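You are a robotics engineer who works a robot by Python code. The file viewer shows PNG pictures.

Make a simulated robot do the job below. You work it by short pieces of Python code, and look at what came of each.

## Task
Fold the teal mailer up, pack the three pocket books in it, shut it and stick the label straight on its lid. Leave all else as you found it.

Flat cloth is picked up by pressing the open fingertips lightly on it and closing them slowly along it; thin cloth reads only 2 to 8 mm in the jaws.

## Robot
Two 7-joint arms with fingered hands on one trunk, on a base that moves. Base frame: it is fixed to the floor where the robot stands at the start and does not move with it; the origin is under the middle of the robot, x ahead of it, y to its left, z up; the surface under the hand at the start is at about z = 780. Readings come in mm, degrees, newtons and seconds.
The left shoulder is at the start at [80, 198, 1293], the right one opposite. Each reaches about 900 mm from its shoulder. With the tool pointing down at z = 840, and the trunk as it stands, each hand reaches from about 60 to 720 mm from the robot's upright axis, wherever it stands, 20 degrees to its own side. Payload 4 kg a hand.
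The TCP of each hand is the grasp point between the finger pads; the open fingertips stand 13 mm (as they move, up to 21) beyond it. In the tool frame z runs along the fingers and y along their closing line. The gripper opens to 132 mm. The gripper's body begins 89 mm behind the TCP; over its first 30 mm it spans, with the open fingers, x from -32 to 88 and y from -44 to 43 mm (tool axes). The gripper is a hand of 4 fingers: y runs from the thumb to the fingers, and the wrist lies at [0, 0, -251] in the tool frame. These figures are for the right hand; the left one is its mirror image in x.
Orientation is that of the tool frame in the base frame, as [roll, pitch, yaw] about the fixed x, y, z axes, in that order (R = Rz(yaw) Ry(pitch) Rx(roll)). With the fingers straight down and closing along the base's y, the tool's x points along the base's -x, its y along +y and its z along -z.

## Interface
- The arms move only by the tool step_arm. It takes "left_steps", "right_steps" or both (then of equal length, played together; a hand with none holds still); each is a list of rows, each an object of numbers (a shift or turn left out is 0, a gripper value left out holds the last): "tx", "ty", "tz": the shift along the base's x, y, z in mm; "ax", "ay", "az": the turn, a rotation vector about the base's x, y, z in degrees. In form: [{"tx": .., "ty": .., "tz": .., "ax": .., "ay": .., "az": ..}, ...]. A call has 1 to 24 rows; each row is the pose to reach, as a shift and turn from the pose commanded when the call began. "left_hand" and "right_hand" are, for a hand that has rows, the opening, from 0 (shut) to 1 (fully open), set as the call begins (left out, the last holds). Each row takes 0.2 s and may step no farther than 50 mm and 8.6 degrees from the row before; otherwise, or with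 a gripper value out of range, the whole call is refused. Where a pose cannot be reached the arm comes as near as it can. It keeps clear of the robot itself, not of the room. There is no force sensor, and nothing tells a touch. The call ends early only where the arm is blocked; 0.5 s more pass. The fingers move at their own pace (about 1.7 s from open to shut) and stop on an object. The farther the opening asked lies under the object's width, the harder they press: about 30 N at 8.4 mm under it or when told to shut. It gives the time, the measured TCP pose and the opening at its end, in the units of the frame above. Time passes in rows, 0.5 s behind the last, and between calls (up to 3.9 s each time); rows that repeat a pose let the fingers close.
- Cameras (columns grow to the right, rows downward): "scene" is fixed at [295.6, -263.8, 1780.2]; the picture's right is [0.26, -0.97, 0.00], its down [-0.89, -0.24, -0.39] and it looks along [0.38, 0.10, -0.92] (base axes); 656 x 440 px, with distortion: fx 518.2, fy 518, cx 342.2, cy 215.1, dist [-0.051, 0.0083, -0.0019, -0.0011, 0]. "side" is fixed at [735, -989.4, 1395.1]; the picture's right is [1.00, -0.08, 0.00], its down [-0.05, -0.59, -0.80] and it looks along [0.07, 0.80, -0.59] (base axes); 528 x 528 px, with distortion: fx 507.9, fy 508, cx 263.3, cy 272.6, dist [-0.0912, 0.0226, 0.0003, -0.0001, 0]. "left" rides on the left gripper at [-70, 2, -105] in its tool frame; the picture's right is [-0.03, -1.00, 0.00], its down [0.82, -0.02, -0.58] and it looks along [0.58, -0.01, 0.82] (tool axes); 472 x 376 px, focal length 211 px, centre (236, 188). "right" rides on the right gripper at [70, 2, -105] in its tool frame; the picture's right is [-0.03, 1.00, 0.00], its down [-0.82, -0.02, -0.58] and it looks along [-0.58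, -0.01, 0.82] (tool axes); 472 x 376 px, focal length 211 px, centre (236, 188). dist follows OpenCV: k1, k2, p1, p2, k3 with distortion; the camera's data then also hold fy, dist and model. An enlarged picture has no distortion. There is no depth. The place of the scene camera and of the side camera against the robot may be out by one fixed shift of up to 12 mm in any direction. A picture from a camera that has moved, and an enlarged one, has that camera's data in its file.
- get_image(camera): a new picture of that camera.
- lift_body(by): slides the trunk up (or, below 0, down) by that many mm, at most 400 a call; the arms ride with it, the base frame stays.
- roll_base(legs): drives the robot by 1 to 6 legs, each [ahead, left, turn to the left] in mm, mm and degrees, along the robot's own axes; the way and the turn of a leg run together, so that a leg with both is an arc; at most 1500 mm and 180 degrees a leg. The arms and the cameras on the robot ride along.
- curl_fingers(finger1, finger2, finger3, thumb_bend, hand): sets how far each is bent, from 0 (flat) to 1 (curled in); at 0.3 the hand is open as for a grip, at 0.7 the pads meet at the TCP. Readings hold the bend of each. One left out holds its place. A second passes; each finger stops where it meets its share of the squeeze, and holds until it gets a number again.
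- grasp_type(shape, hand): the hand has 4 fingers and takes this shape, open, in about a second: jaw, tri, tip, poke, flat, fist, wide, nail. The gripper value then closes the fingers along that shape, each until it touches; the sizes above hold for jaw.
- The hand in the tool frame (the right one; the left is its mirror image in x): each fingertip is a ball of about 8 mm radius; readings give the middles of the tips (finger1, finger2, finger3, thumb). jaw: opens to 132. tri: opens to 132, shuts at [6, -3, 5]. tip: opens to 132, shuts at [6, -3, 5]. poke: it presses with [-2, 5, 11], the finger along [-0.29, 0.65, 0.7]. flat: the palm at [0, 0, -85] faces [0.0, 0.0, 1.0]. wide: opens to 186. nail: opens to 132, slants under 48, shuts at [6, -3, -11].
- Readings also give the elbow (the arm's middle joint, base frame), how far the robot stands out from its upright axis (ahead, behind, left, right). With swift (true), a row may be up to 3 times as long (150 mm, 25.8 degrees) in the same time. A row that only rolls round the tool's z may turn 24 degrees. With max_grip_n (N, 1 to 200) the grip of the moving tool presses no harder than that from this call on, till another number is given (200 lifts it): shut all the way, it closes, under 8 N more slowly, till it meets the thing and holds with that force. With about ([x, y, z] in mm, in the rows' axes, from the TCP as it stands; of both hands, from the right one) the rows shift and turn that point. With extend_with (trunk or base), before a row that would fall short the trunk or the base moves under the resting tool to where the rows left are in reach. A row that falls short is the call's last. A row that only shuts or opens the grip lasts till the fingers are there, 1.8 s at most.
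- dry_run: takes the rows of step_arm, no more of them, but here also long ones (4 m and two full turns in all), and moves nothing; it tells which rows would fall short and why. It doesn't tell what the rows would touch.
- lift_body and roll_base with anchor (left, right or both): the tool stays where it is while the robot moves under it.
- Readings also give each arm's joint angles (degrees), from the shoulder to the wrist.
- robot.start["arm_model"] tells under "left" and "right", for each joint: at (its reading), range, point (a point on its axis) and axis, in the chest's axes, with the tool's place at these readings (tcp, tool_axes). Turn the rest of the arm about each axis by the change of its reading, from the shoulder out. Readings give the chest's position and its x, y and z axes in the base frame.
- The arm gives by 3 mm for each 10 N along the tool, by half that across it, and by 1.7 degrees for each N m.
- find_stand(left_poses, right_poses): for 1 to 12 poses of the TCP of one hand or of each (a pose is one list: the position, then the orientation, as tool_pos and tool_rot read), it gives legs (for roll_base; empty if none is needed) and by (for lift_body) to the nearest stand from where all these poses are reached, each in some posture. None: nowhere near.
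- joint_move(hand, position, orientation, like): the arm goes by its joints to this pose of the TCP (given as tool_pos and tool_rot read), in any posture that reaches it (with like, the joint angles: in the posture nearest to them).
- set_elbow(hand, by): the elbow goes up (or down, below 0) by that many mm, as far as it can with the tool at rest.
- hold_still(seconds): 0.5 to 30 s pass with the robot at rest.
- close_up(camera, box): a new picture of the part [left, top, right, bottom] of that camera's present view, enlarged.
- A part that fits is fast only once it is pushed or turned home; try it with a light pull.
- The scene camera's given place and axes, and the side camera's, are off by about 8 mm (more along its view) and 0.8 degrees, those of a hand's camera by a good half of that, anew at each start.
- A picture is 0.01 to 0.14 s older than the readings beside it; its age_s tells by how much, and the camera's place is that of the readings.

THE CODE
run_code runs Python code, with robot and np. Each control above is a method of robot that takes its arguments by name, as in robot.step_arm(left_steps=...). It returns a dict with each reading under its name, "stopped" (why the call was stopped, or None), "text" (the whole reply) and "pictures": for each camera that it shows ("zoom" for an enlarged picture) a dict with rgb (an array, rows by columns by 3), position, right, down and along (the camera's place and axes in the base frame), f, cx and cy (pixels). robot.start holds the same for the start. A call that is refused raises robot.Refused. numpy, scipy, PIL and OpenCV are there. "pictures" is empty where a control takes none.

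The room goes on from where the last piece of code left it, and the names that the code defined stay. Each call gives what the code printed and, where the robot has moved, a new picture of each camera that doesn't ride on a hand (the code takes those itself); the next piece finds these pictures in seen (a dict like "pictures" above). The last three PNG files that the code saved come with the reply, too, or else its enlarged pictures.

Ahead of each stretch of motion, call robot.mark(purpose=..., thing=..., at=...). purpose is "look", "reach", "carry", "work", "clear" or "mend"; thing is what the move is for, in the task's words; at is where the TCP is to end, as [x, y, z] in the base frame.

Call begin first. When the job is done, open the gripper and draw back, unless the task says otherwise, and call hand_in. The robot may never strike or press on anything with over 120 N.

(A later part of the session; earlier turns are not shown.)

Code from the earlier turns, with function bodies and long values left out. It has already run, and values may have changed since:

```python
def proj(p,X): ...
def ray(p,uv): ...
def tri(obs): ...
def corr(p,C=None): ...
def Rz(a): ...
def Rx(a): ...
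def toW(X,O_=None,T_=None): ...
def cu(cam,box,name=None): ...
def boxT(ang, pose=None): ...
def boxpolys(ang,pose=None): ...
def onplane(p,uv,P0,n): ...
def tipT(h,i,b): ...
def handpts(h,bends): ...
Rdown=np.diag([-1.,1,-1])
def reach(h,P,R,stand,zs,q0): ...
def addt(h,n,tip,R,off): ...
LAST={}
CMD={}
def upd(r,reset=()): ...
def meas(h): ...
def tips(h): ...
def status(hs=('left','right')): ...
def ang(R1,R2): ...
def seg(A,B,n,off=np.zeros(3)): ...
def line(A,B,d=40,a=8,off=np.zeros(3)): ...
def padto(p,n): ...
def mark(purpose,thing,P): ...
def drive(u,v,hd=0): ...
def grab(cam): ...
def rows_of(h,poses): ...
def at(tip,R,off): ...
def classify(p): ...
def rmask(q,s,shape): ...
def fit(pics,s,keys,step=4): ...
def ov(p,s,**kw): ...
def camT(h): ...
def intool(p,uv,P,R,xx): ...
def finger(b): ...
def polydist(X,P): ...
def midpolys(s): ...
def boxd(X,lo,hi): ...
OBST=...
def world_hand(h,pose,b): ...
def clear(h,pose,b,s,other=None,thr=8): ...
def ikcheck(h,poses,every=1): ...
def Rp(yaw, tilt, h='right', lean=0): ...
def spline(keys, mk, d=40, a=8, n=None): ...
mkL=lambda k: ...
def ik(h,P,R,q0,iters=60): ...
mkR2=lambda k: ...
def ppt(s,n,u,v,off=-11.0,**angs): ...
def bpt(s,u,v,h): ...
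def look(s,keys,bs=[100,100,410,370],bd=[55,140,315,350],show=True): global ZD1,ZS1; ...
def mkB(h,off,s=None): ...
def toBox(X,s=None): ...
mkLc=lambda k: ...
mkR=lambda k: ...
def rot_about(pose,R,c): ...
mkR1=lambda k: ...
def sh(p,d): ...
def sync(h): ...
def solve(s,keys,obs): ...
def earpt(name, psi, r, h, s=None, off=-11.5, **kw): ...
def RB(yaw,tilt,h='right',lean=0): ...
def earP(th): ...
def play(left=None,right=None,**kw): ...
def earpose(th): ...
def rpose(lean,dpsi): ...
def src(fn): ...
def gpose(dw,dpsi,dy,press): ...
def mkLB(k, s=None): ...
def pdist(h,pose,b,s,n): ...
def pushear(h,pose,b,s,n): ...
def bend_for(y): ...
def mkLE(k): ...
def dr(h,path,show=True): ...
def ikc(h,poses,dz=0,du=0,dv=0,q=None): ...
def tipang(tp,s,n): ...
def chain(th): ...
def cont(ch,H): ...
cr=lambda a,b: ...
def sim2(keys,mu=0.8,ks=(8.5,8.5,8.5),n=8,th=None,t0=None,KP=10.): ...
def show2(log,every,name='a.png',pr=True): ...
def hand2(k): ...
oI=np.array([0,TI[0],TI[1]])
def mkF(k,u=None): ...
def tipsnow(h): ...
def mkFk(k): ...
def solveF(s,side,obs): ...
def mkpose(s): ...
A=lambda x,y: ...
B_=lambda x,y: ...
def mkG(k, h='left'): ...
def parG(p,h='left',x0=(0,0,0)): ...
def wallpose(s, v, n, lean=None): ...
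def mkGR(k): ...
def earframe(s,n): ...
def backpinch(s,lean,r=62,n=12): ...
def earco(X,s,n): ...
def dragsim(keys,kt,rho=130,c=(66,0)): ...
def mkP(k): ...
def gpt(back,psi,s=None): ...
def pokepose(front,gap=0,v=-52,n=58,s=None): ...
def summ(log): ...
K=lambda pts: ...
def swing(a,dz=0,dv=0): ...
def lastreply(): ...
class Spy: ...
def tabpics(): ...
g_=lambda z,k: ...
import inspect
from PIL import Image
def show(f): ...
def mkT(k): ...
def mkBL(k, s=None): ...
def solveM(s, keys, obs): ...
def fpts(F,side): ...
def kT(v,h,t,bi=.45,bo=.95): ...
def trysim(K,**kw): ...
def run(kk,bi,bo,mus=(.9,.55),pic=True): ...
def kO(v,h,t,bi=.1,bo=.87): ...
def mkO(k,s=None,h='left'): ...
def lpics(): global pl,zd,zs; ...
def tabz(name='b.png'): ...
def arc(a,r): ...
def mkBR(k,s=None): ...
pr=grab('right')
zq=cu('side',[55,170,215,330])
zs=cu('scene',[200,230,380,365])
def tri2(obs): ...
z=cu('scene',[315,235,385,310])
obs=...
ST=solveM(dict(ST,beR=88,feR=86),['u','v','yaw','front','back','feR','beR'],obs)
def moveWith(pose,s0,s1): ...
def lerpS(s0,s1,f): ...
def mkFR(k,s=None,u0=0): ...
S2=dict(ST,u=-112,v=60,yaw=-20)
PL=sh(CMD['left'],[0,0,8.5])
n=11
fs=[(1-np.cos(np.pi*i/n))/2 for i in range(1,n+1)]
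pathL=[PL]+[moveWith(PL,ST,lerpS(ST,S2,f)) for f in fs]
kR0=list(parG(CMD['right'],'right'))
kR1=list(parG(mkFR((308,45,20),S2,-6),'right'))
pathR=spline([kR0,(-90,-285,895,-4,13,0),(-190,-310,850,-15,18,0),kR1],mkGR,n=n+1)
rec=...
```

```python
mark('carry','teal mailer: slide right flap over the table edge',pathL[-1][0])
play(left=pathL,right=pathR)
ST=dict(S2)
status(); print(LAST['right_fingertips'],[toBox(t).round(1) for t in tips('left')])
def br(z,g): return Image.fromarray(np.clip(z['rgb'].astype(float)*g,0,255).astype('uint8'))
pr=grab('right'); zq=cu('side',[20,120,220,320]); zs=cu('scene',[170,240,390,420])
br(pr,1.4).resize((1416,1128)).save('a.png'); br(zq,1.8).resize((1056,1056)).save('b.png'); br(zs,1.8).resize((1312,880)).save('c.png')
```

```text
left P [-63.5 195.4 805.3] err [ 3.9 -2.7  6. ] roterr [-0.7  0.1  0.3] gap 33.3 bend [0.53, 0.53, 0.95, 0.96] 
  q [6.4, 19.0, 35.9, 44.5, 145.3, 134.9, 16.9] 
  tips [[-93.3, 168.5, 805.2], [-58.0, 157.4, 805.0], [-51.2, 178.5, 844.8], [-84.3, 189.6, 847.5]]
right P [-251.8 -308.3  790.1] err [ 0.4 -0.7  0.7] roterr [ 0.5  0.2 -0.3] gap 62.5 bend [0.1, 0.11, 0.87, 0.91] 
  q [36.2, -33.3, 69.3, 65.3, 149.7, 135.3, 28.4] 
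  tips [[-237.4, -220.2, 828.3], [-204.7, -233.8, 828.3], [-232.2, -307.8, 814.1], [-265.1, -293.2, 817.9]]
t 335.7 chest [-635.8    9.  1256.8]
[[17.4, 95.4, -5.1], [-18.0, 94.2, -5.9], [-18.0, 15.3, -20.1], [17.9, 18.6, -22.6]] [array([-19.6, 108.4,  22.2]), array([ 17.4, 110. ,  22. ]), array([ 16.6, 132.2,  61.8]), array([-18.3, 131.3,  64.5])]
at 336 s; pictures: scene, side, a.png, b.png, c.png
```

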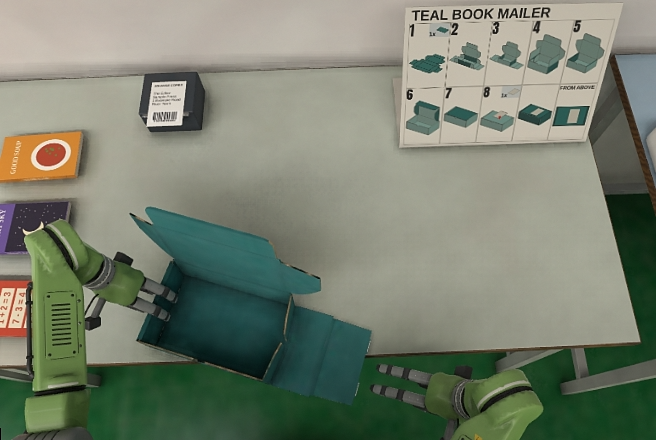

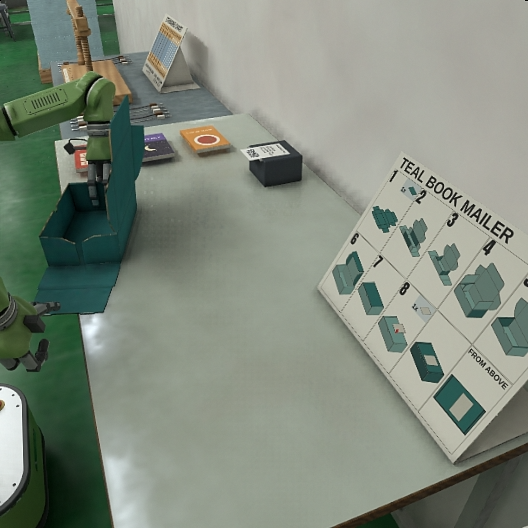

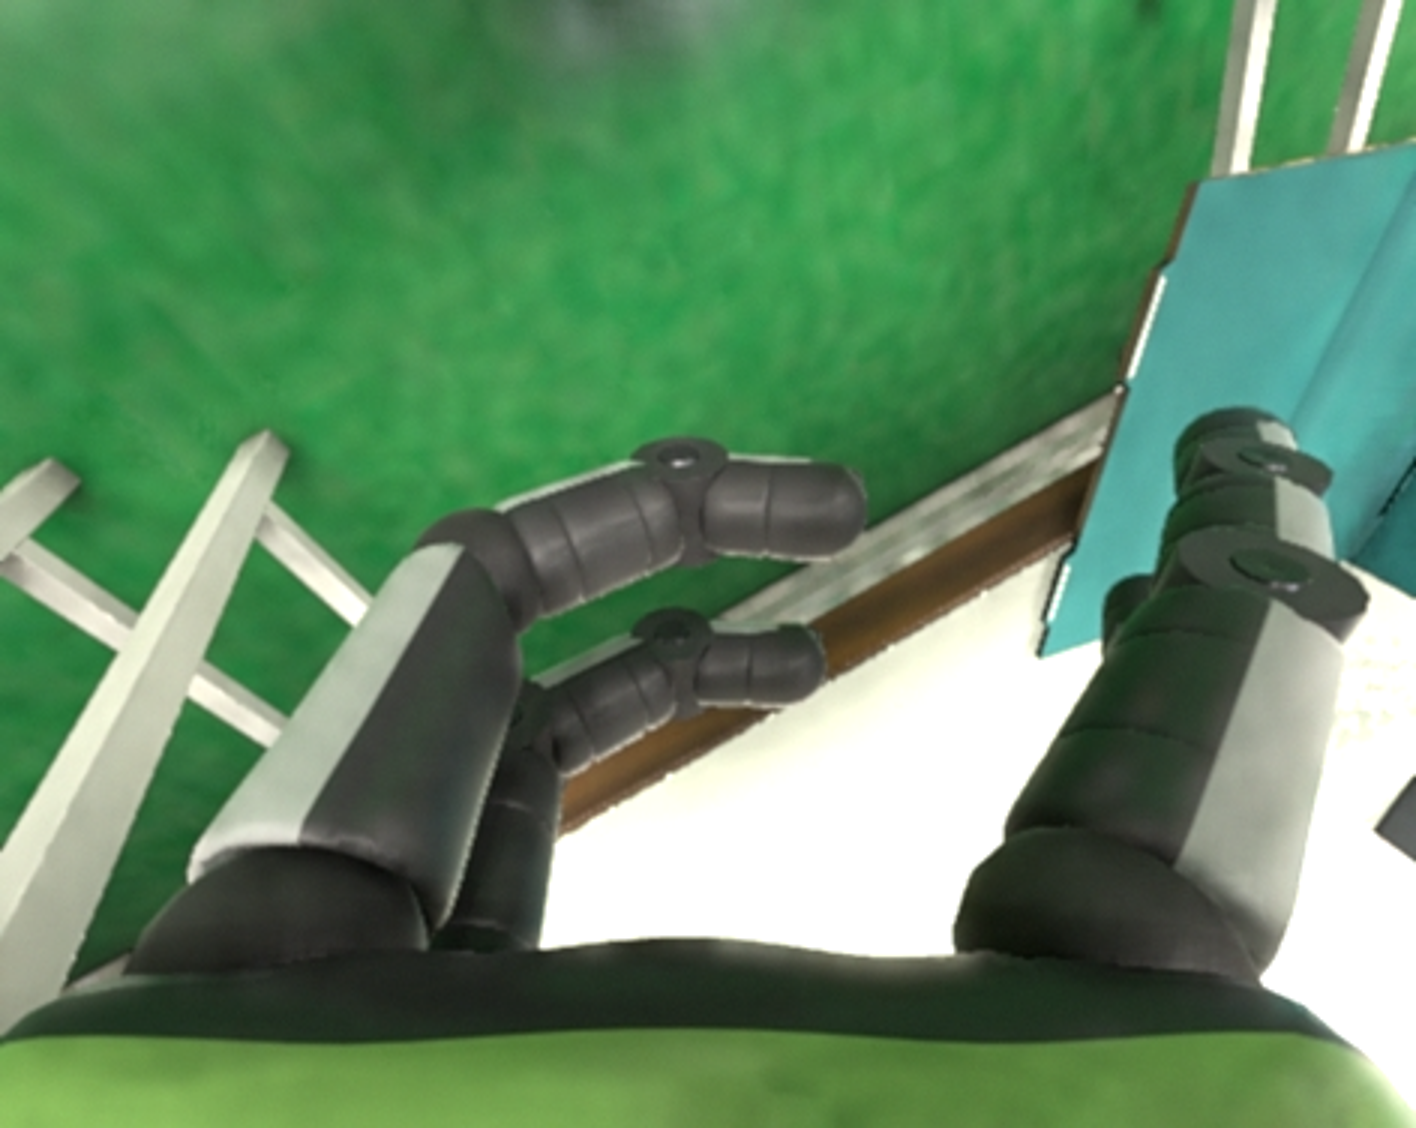

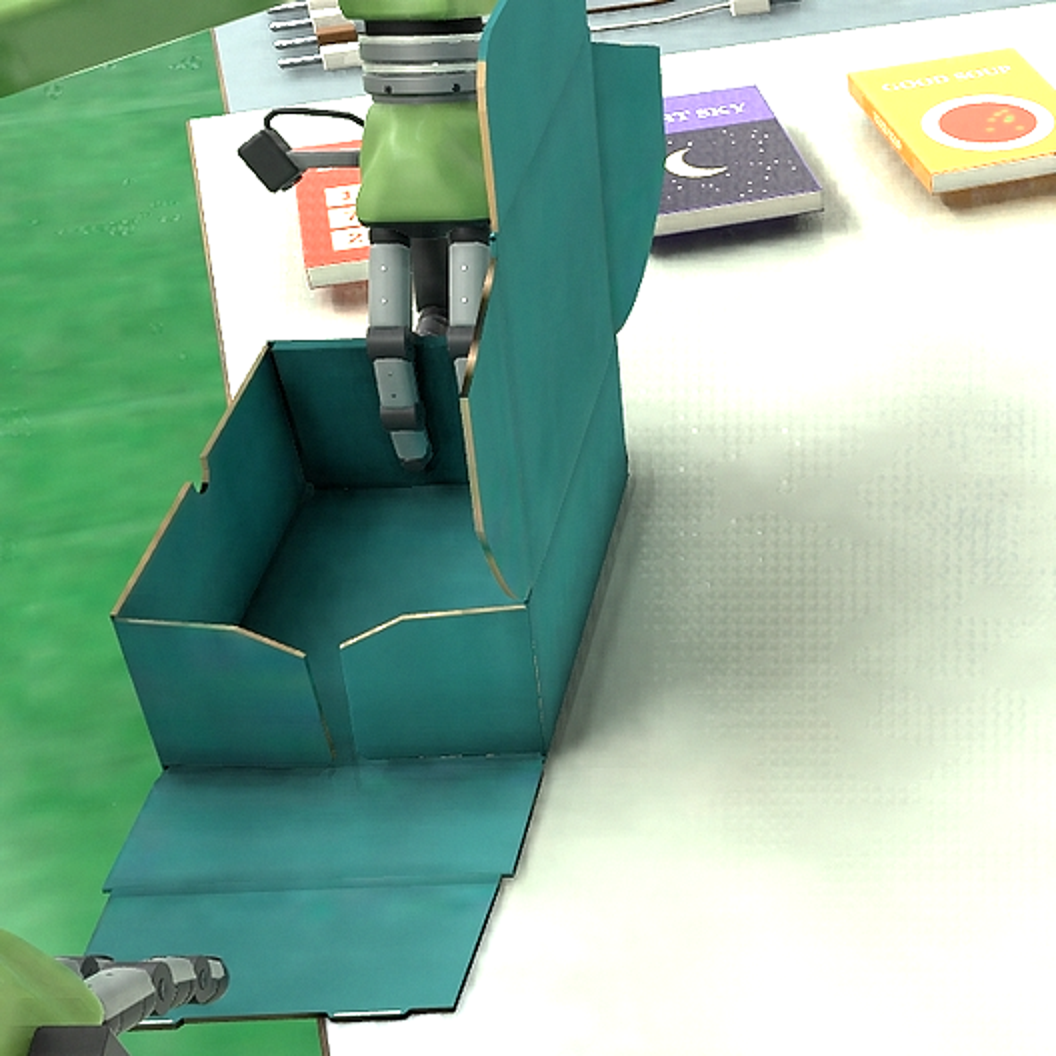

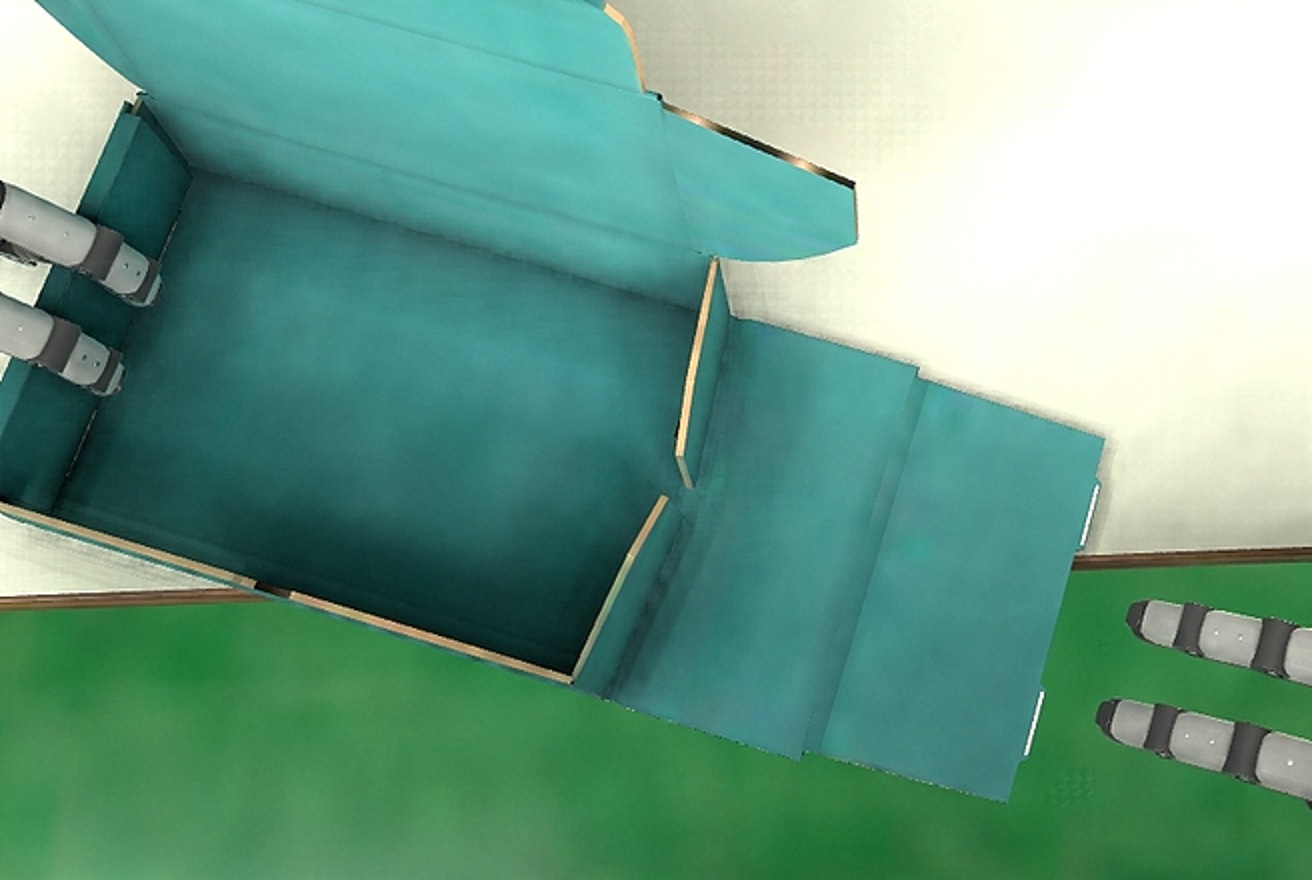

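```python
obs=[(zs,B_(1008,801),'inR',-71.2,-276.7,1.5),(zs,B_(1105,438),'inR',71.2,-276.7,1.5),(zs,B_(800,760),'outR',-78.4,-197.4,1.5),(zs,B_(919,366),'outR',78.4,-197.4,1.5),(zs,B_(572,680),'front',-152,-118.6,0),(zs,B_(715,259),'back',151,-118.6,0),(zs,B_(143,94),'back',152.5,118.6,0),
(zq,B_(455,1007),'inR',71.2,-276.7,1.5),(zq,B_(514,874),'outR',78.4,-197.4,1.5),(zq,B_(104,889),'outR',-78.4,-197.4,1.5),(zq,B_(114,614),'front',-152,-118.6,0),(zq,B_(526,604),'back',151,-118.6,0),(zq,B_(270,345),'front',-152,118.6,0),
(zq,B_(304,655),'feR',-134.3,-190.5,0),(zq,B_(341,647),'beR',134.3,-190.5,0),(zs,B_(665,497),'feR',-134.3,-190.5,0),(zs,B_(680,456),'beR',134.3,-190.5,0)]
ST=solveM(ST,['u','v','yaw','front','back','feR','beR'],obs)
S_=solveM(ST,['u','v'],[(pr,(1197/3,183/3),'inR',-71.2,-276.7,1.5),(pr,(1042/3,657/3),'inR',71.2,-276.7,1.5)])
oI=np.array([0,94.5,-5.5])
u0=-6
keys=[(308,45,20),(303,5,20),(294,-23,20),(275,-32,20),(263,-25,20),(260,0,20),(252,30,20),(240,52,20)]
path=spline(keys,lambda k:mkFR(k,ST,u0),d=18,a=6)
for p in path: print(toBox(p[0]+p[1]@oI).round(1),clear('right',p,[.1,.1,.87,.88],ST,thr=12))
```

```text
{'u': -107.5, 'v': 61.8, 'yaw': -18.3, 'front': 89.2, 'back': 87.5, 'feR': 84.4, 'beR': 84.1} res [-0.5  2.9  0.2  0.6 -0.3  1.8 -0.1  0.1  0.5  2.1  1.1  0.4 -1.9 -0.6  1.5 -0.5  1.4 -1.2  1.2 -1.4  1.2  2.   1.   1.7  0.2  1.1  1.2  1.2  2.8  2.5 -0.8
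  1.5 -1.   0.3]
{'u': -108.4, 'v': 62.9} res [ 0.9  0.  -1.3  0.3]
[  -6.  -306.7   28. ] []
[  -6.  -304.1   11.2] []
[  -6.  -300.8   -5.5] [('table', 'tip1', 10.0)]
[  -6.  -295.1  -21.5] [('table', 'tip1', 8.2)]
[  -6.  -281.2  -30.8] [('table', 'tip1', 3.9)]
[  -6.  -265.3  -27.9] [('table', 'tip1', -1.1), ('inR', 'f1_1', 1.3)]
[  -6.  -261.2  -11.8] [('table', 'tip1', -2.4), ('inR', 'f0_2', -10.0)]
[  -6.  -259.1    5. ] [('table', 'tip1', 2.4), ('inR', 'tip0', -1.6)]
[  -6.  -254.9   21.5] []
[  -6.  -248.8   37.4] []
[  -6. -240.   52.] []
at 336 s; pictures: none, as the robot has not moved
```

```python
ST.update(u=-108,v=62.3)
keys=[(308,45,20,-6),(303,5,20,-14),(294,-23,20,-18),(275,-32,20,-19),(263,-25,20,-19),(260,0,20,-19),(252,30,20,-12),(240,52,20,0)]
path=spline(keys,lambda k:mkFR(k,ST,k[3]),d=16,a=6)
print([min([c[2] for c in clear('right',p,[.1,.1,.87,.88],ST,thr=40) if c[0]=='table']+[40]) for p in path])
mark('work','teal mailer: raise right side wall',path[-1][0])
PL=sh(CMD['left'],[0,0,-4])
play(left=[PL]*len(path),right=path)
status(); print([toBox(t).round(1) for t in tips('right')],[toBox(t).round(1) for t in tips('left')])
pr=grab('right'); zq=cu('side',[20,120,220,320]); zs=cu('scene',[170,240,390,420])
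br(pr,1.4).resize((1416,1128)).save('a.png'); br(zq,1.8).resize((1056,1056)).save('b.png'); br(zs,1.8).resize((1312,880)).save('c.png')
```

```text
[33.9, 24.7, 19.8, 20.0, 19.4, 15.9, 11.7, 10.5, 10.7, 16.3, 26.0, 29.3, 30.9]
left P [-64.1 196.2 802.7] err [ 3.3 -1.9  7.4] roterr [-1.  -0.1  0.4] gap 33.8 bend [0.53, 0.53, 0.95, 0.96] 
  q [6.6, 19.4, 35.5, 44.3, 145.8, 134.6, 16.8] 
  tips [[-93.9, 169.3, 802.7], [-59.1, 157.3, 803.5], [-50.9, 180.1, 842.1], [-85.1, 191.5, 845.8]]
right P [-210.7 -248.4  795.3] err [-0.1 -0.3 -2.2] roterr [ 0.3  0.3 -0.3] gap 64.9 bend [0.07, 0.11, 0.87, 0.91] 
  q [24.2, -29.4, 65.1, 67.9, 151.9, 132.9, 40.8] 
  tips [[-199.5, -159.0, 835.9], [-165.8, -172.4, 833.2], [-191.1, -247.2, 819.3], [-224.4, -233.6, 823.1]]
t 338.8 chest [-637.2    8.5 1257.6]
[array([ -17.4, -238.8,   52.9]), array([  18.8, -241. ,   50.2]), array([  18.2, -320. ,   36.3]), array([ -17.6, -317.5,   40.1])] [array([-20.2, 106. ,  19.7]), array([ 16.6, 105.5,  20.5]), array([ 17.2, 129.8,  59.1]), array([-18.9, 129.9,  62.8])]
at 339 s; pictures: scene, side, a.png, b.png, c.png
```

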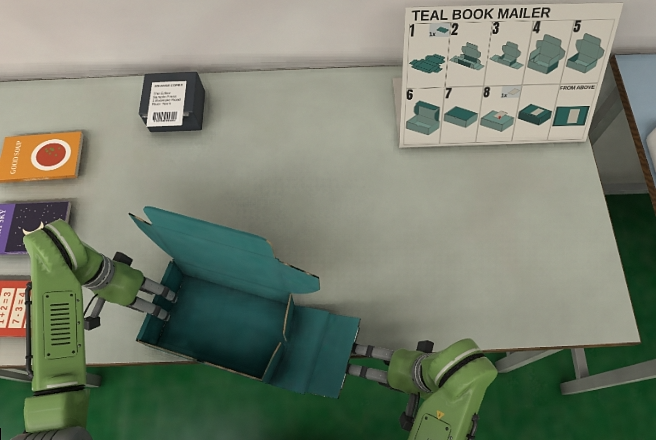

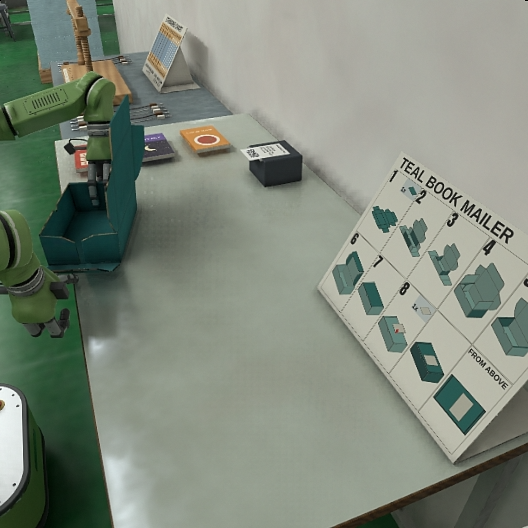

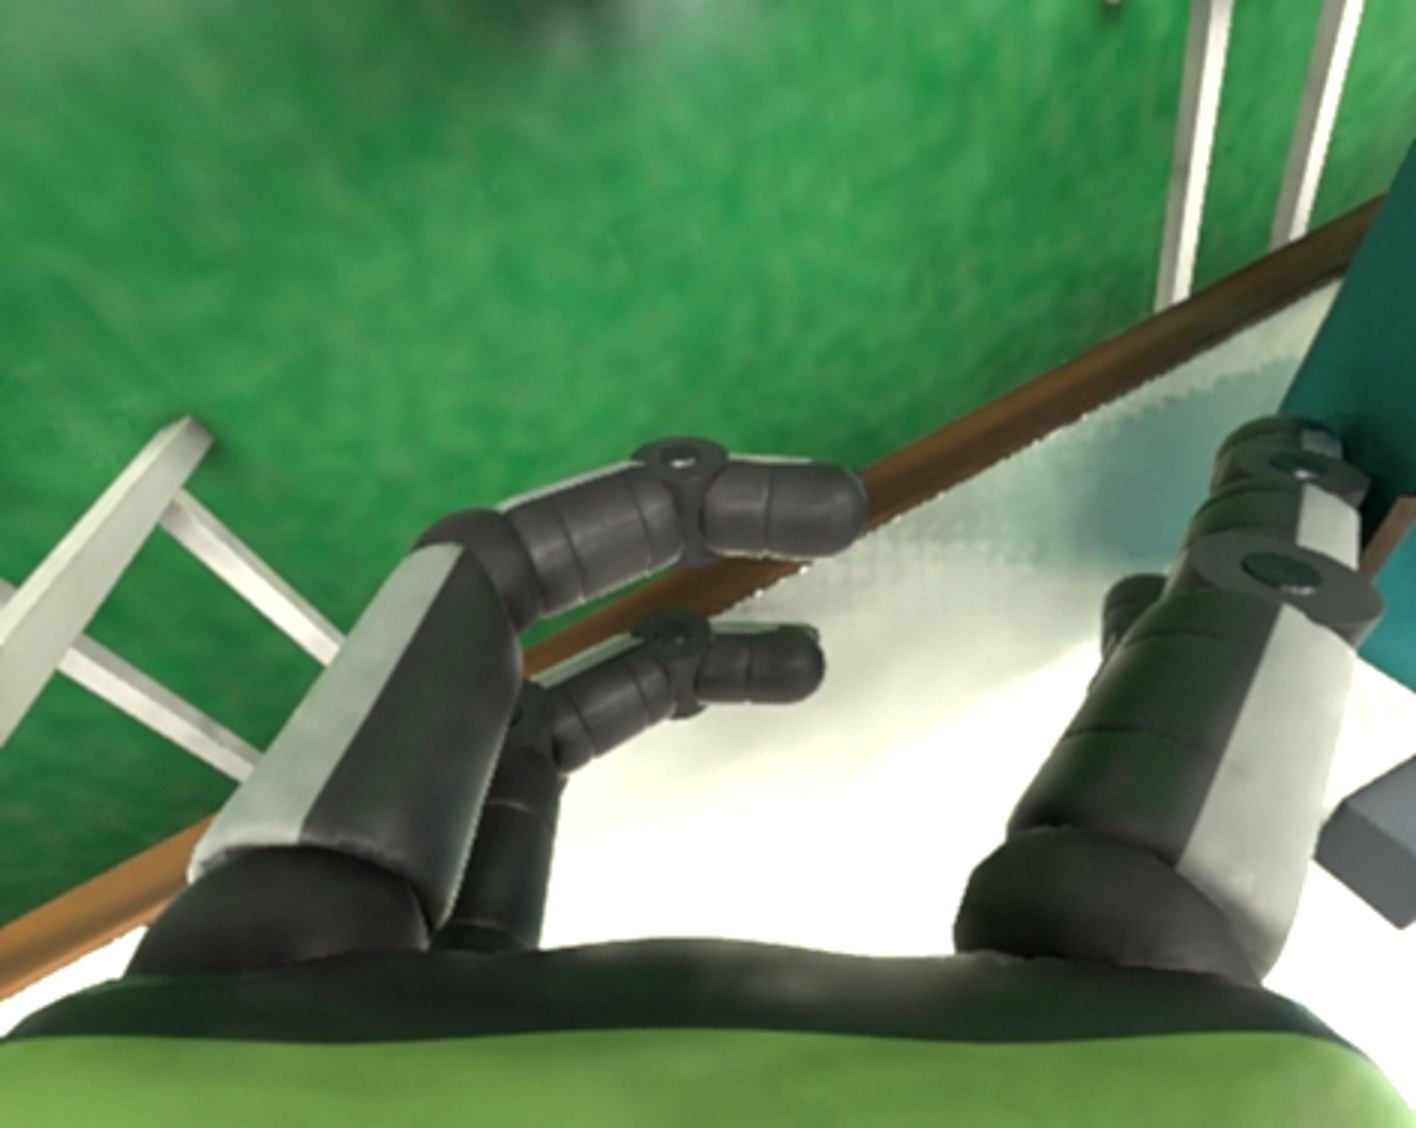

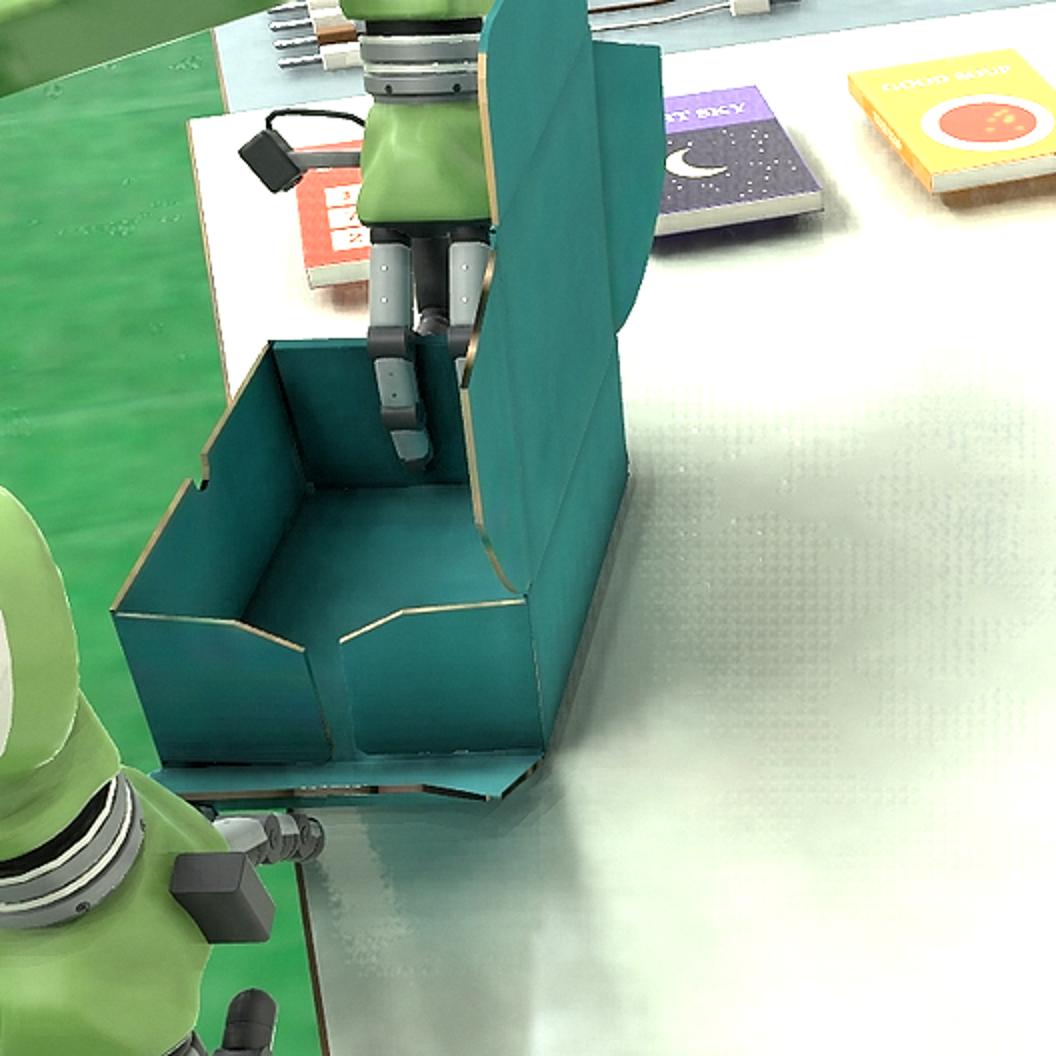

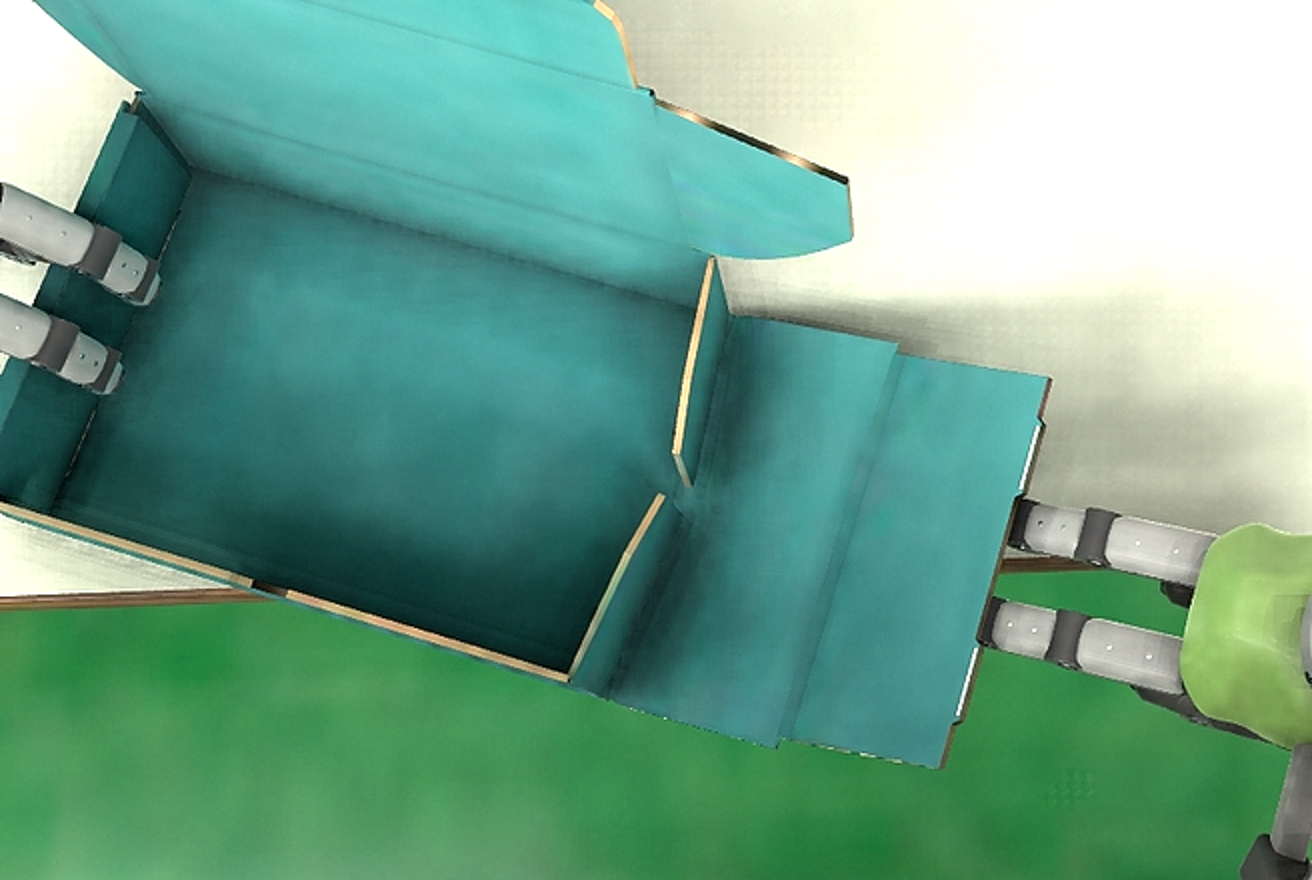

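```python
kk=[(262,-20,20),(252,30,20),(240,52,20),(218,88,20),(184,116,20),(140,128,20),(106,121,20),(86,106,20),(74,92,20),(65,76,19),(56.5,58,16)]
K=[k+(.1,.87) for k in kk]+[(56.5,58,16,.3,.87),(56.5,58,16,.5,.87)]
for mu in (.9,.55):
    lg,m=trysim(K,mu=mu,ks=(8.5,12,12),n=8)
    print(m,summ(lg)); show2(lg,8,name='s%d.png'%(mu*10))
S3=dict(ST,u=-40,v=140,yaw=0)
n=9; fs=[(1-np.cos(np.pi*i/n))/2 for i in range(1,n+1)]
pathL=[moveWith(CMD['left'],ST,lerpS(ST,S3,f)) for f in fs]; pathR=[moveWith(CMD['right'],ST,lerpS(ST,S3,f)) for f in fs]
for f,a,b in list(zip(fs,pathL,pathR))[::2]: print(a[0].round(),b[0].round(),clear('right',b,[.1,.1,.87,.88],lerpS(ST,S3,f),thr=25)[:2],[c for c in clear('left',a,[.53,.53,.95,.95],lerpS(ST,S3,f),thr=40) if c[0] in OBST])
play(left=pathL,right=pathR,dry=True)
ikc('right',pathR[::3]+[mkFR(k,S3,0) for k in kk[2:]]); ikc('left',pathL[::4])
```

```text
13 max roll 2.21 at [87. 80. 89.]  lateral 4.5  end [87. 82. 92.]
[252.    30.    20.     0.1    0.87] [16.  6.  5.] [('iI', 74, 0.8, 31)] [-0.2  0.9] 0.35
[240.    52.    20.     0.1    0.87] [24.  8.  7.] [('iI', 67, 1.3, 34)] [-0.6  1.2] 0.49
[218.    88.    20.     0.1    0.87] [42.  8.  7.] [('iI', 48, 1.7, 47)] [-1.2  1.3] 0.53
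[184.   116.    20.     0.1    0.87] [60.  9.  8.] [('iI', 49, 2.0, 47)] [-1.7  1.4] 0.63
[140.   128.    20.     0.1    0.87] [78. 12. 10.] [('iI', 47, 2.6, 47)] [-2.8  1.1] 0.62
[106.   121.    20.     0.1    0.87] [87. 21. 19.] [('iI', 42, 5.5, 47)] [-2.4 -5.9] -1.03
[ 86.   106.    20.     0.1    0.87] [90. 40. 25.] [('iI', 40, 7.4, 47)] [-0.5 -8. ] -1.59
[74.   92.   20.    0.1   0.87] [90. 57. 28.] [('iI', 43, 7.4, 47)] [-2.9 -7.2] -1.16
[65.   76.   19.    0.1   0.87] [90. 59. 45.] [('iI', 50, 6.6, 47)] [-1.1 -7.1] -1.26
[56.5  58.   16.    0.1   0.87] [90. 63. 55.] [('iI', 62, 5.8, 47)] [-0.4 -6.8] -1.22
[56.5  58.   16.    0.3   0.87] [88. 68. 72.] [('oO', 55, 13.7, 47), ('iI', 59, 8.1, 47)] [-3.2 -0.3] 0.33
[56.5  58.   16.    0.5   0.87] [87. 82. 92.] [('oO', 55, 17.8, 47), ('iI', 46, 13.3, 47)] [ -4.5 -10.3] -2.06
13 max roll 1.32 at [87. 83. 87.]  lateral 4.8  end [87. 85. 90.]
[252.    30.    20.     0.1    0.87] [16.  6.  5.] [('iI', 74, 0.9, 31)] [-0.4  0.8] 0.34
[240.    52.    20.     0.1    0.87] [24.  8.  7.] [('iI', 67, 1.3, 34)] [-0.6  1.3] 0.51
[218.    88.    20.     0.1    0.87] [41.  8.  7.] [('iI', 48, 1.7, 47)] [-1.4  1. ] 0.46
[184.   116.    20.     0.1    0.87] [59. 10.  8.] [('iI', 49, 2.1, 47)] [-1.9  1. ] 0.51
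[140.   128.    20.     0.1    0.87] [78. 12. 11.] [('iI', 47, 2.7, 47)] [-2.8  0.4] 0.46
[106.   121.    20.     0.1    0.87] [90. 18. 16.] [('iI', 41, 4.7, 47)] [-2.8 -4.3] -0.63
[ 86.   106.    20.     0.1    0.87] [90. 40. 25.] [('iI', 40, 7.6, 47)] [ 0.5 -8.6] -1.8
[74.   92.   20.    0.1   0.87] [90. 57. 29.] [('iI', 43, 7.5, 47)] [-1.2 -7.4] -1.35
[65.   76.   19.    0.1   0.87] [90. 58. 46.] [('iI', 50, 6.6, 47)] [ 0.2 -6.8] -1.29
[56.5  58.   16.    0.1   0.87] [90. 62. 56.] [('iI', 62, 6.0, 47)] [ 1.2 -6.1] -1.18
[56.5  58.   16.    0.3   0.87] [88. 69. 70.] [('oO', 55, 11.1, 47), ('iI', 59, 8.0, 47)] [-2.3 -2.2] -0.13
[56.5  58.   16.    0.5   0.87] [87. 85. 90.] [('oO', 55, 16.3, 47), ('iI', 46, 13.1, 47)] [-3.1 -5.3] -0.87
[-67. 201. 795.] [-206. -247.  798.] [] [('table', 'tip0', 12.4)]
[-61. 220. 795.] [-169. -236.  798.] [('table', 'f2_1', 23.8)] [('table', 'tip0', 12.4)]
[-54. 249. 795.] [-111. -216.  798.] [('table', 'f2_1', 23.8)] [('table', 'tip0', 12.4)]
[-47. 273. 795.] [ -60. -196.  798.] [('table', 'f2_1', 23.8)] [('table', 'tip0', 12.4)]
[-44. 282. 795.] [ -40. -187.  798.] [('table', 'f2_1', 23.8)] [('table', 'tip0', 12.4)]
in reach
  [-206. -247.  798.] [ 23. -20.  49.  80. 147. 141.  37.] 0.0 0.0 elbow [-508. -210.  971.]
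  [-141. -227.  798.] [ 17.  -2.  37.  73. 147. 140.  36.] 0.0 0.0 elbow [-445. -223.  973.]
  [ -60. -196.  798.] [ 11.  29.   2.  74. 149. 137.  35.] 0.0 0.0 elbow [-362. -226.  986.]
  [ -40. -187.  798.] [  9.  34.   0.  68. 151. 133.  37.] 0.0 0.0 elbow [-342. -224. 1001.]
  [ -40. -165.  834.] [  7.  29.  13.  66. 147. 140.  36.] 0.0 0.0 elbow [-339. -215. 1010.]
  [ -40. -131.  862.] [  3.  22.  31.  56. 147. 141.  40.] 0.0 0.0 elbow [-339. -201. 1031.]
  [-40. -87. 874.] [ -2.  22.  32.  57. 147. 141.  45.] 0.0 0.0 elbow [-338. -182. 1033.]
  [-40. -53. 867.] [ -6.  28.  19.  66. 147. 141.  49.] 0.0 0.0 elbow [-334. -167. 1020.]
  [-40. -33. 852.] [ -8.  35.   3.  74. 148. 138.  52.] 0.0 0.0 elbow [-334. -159. 1008.]
  [-40. -21. 838.] [ -9.  36.   0.  74. 151. 133.  56.] 0.0 0.0 elbow [-336. -154. 1006.]
  [-40. -13. 823.] [-10.  36.  -1.  72. 153. 129.  59.] 0.0 0.0 elbow [-337. -149. 1005.]
  [-40.  -6. 810.] [-12.  36.  -1.  69. 151. 126.  61.] 0.0 0.0 elbow [-337. -140. 1007.]
  [-67. 201. 795.] [  7.  22.  25.  53. 143. 137.  16.] 0.0 0.0 elbow [-348.  231. 1016.]
  [-54. 249. 795.] [ 12.  31.   9.  62. 144. 137.  21.] 0.0 0.0 elbow [-341.  253. 1009.]
  [-44. 282. 795.] [ 16.  36.   2.  63. 146. 134.  26.] 0.0 0.0 elbow [-337.  268. 1012.]
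at 339 s; pictures: scene, side, s9.png, s5.png
```

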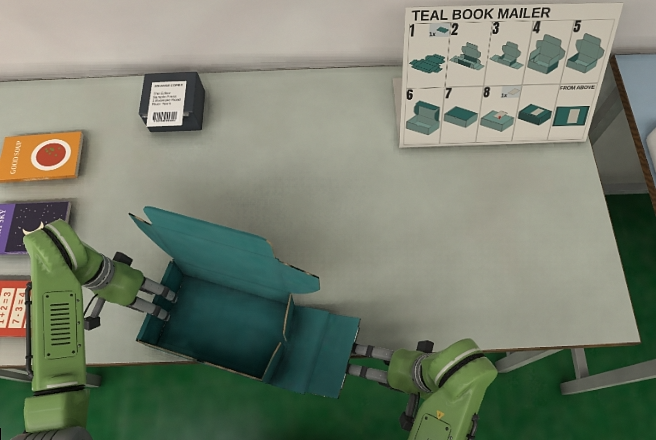

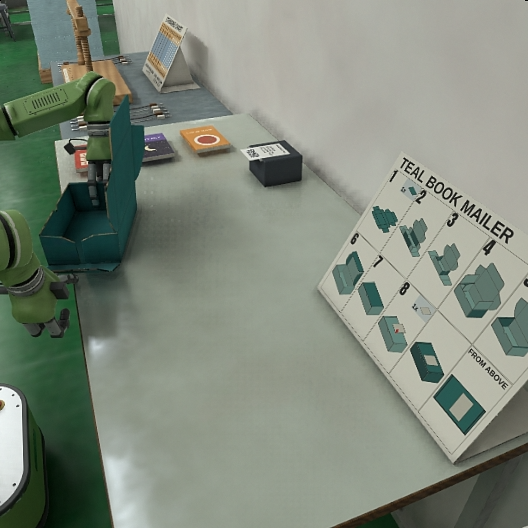

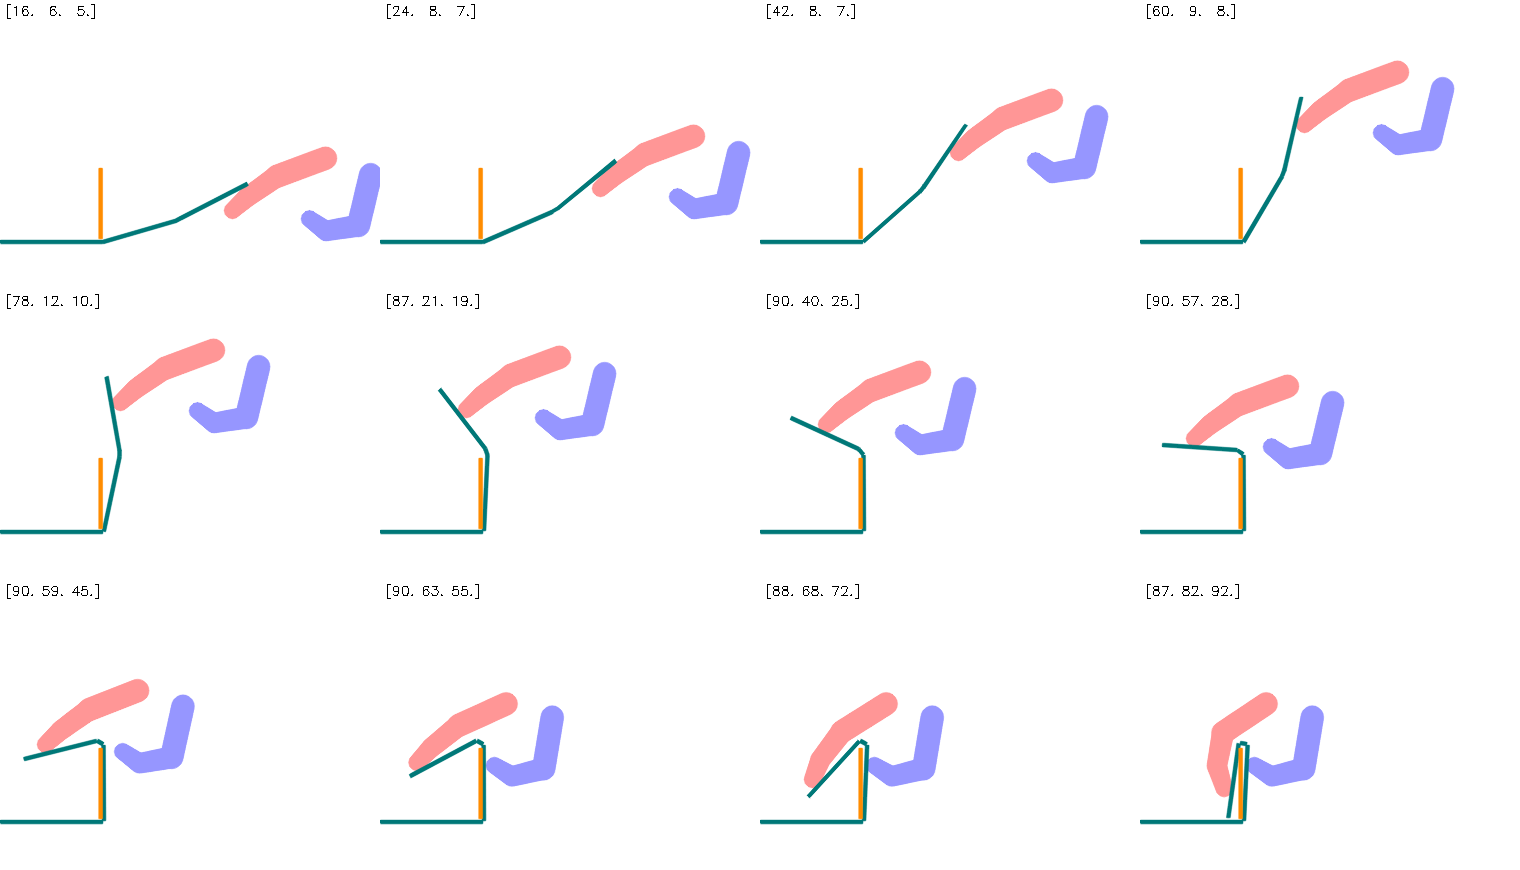

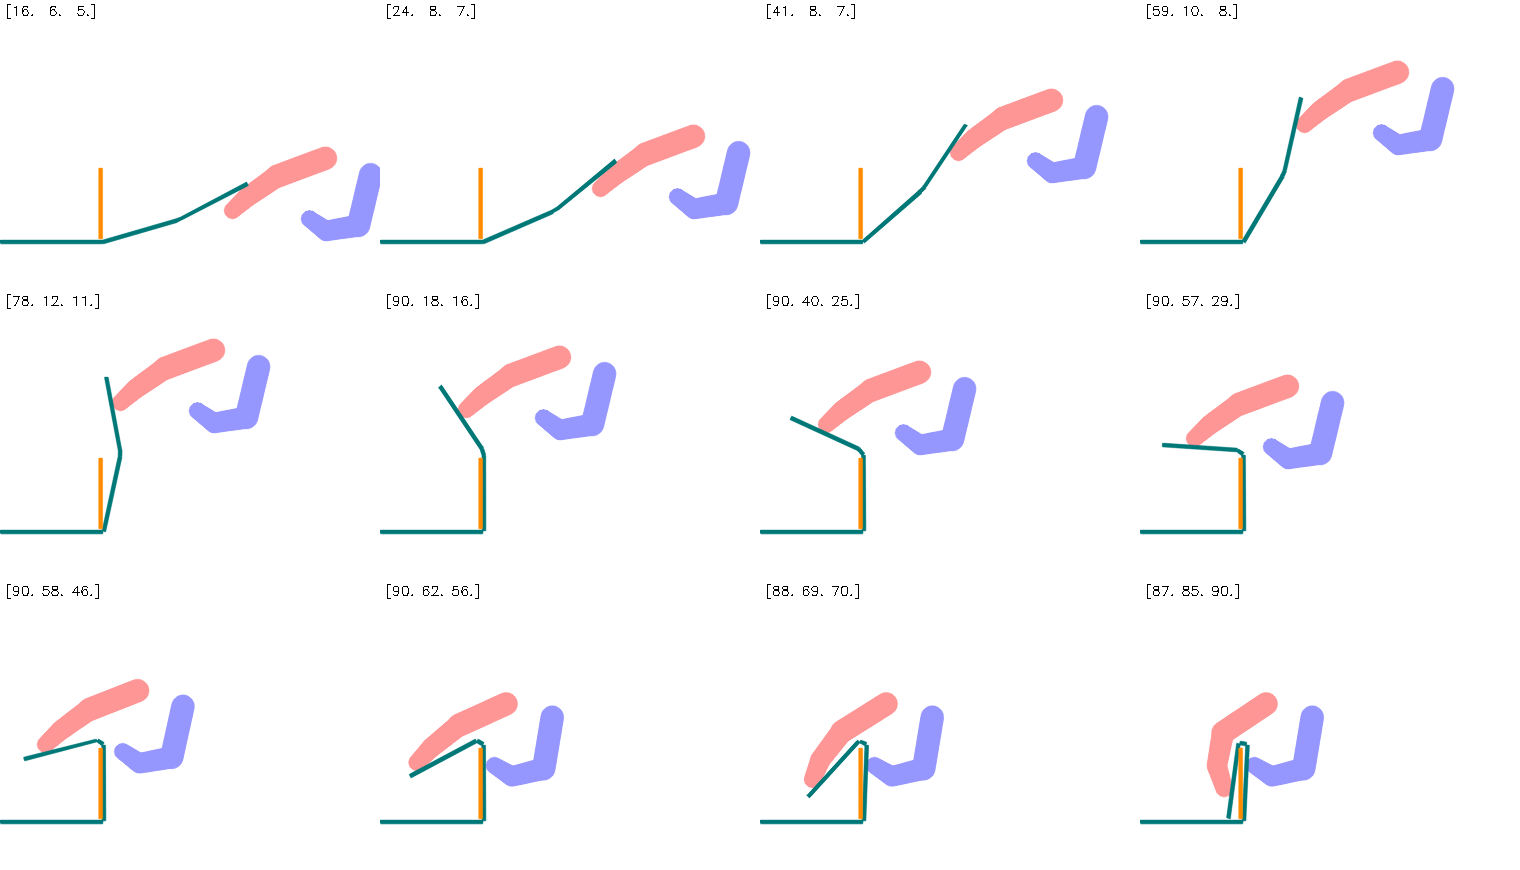

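```python
S3=dict(ST,u=-38,v=140,yaw=1.5)
pathL=[moveWith(CMD['left'],ST,lerpS(ST,S3,f)) for f in fs]; pathR=[moveWith(CMD['right'],ST,lerpS(ST,S3,f)) for f in fs]
mark('carry','teal mailer: back onto the table',pathL[-1][0])
play(left=pathL,right=pathR)
ST=dict(S3,outR=24,strR=8,inR=7)
status(); print([toBox(t).round(1) for t in tips('right')],[toBox(t).round(1) for t in tips('left')])
pr=grab('right'); zq=cu('side',[50,80,230,280]); zs=cu('scene',[110,180,350,370])
br(pr,1.4).resize((1416,1128)).save('a.png'); br(zq,1.8).resize((1056,1056)).save('b.png'); br(zs,1.8).resize((1312,880)).save('c.png')
```

```text
left P [-40.8 279.2 804.3] err [ 5.1 -2.3  9. ] roterr [-0.9 -0.3 -0.2] gap 34.2 bend [0.52, 0.53, 0.95, 0.96] 
  q [15.8, 25.0, 28.7, 44.2, 151.1, 127.9, 30.8] 
  tips [[-59.2, 242.0, 805.4], [-23.7, 242.1, 805.1], [-23.2, 267.2, 845.0], [-59.0, 267.9, 847.4]]
right P [ -28.8 -186.8  797.1] err [ 0.6 -0.  -0.4] roterr [ 0.3  0.5 -0.2] gap 60.5 bend [0.13, 0.11, 0.87, 0.91] 
  q [9.1, 23.4, 37.5, 31.9, 159.8, 118.9, 41.1] 
  tips [[-48.2, -103.6, 835.5], [-12.4, -100.1, 835.2], [-10.8, -179.0, 821.1], [-47.3, -178.0, 826.2]]
t 341.4 chest [-636.5    8.  1259.5]
[array([ -16.5, -243.3,   52.5]), array([  19.3, -240.7,   52.2]), array([  18.8, -319.6,   38.1]), array([ -17.6, -317.6,   43.2])] [array([-18.5, 102.5,  22.4]), array([ 17. , 101.7,  22.1]), array([ 18.1, 126.8,  62. ]), array([-17.7, 128.4,  64.4])]
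at 341 s; pictures: scene, side, a.png, b.png, c.png
```

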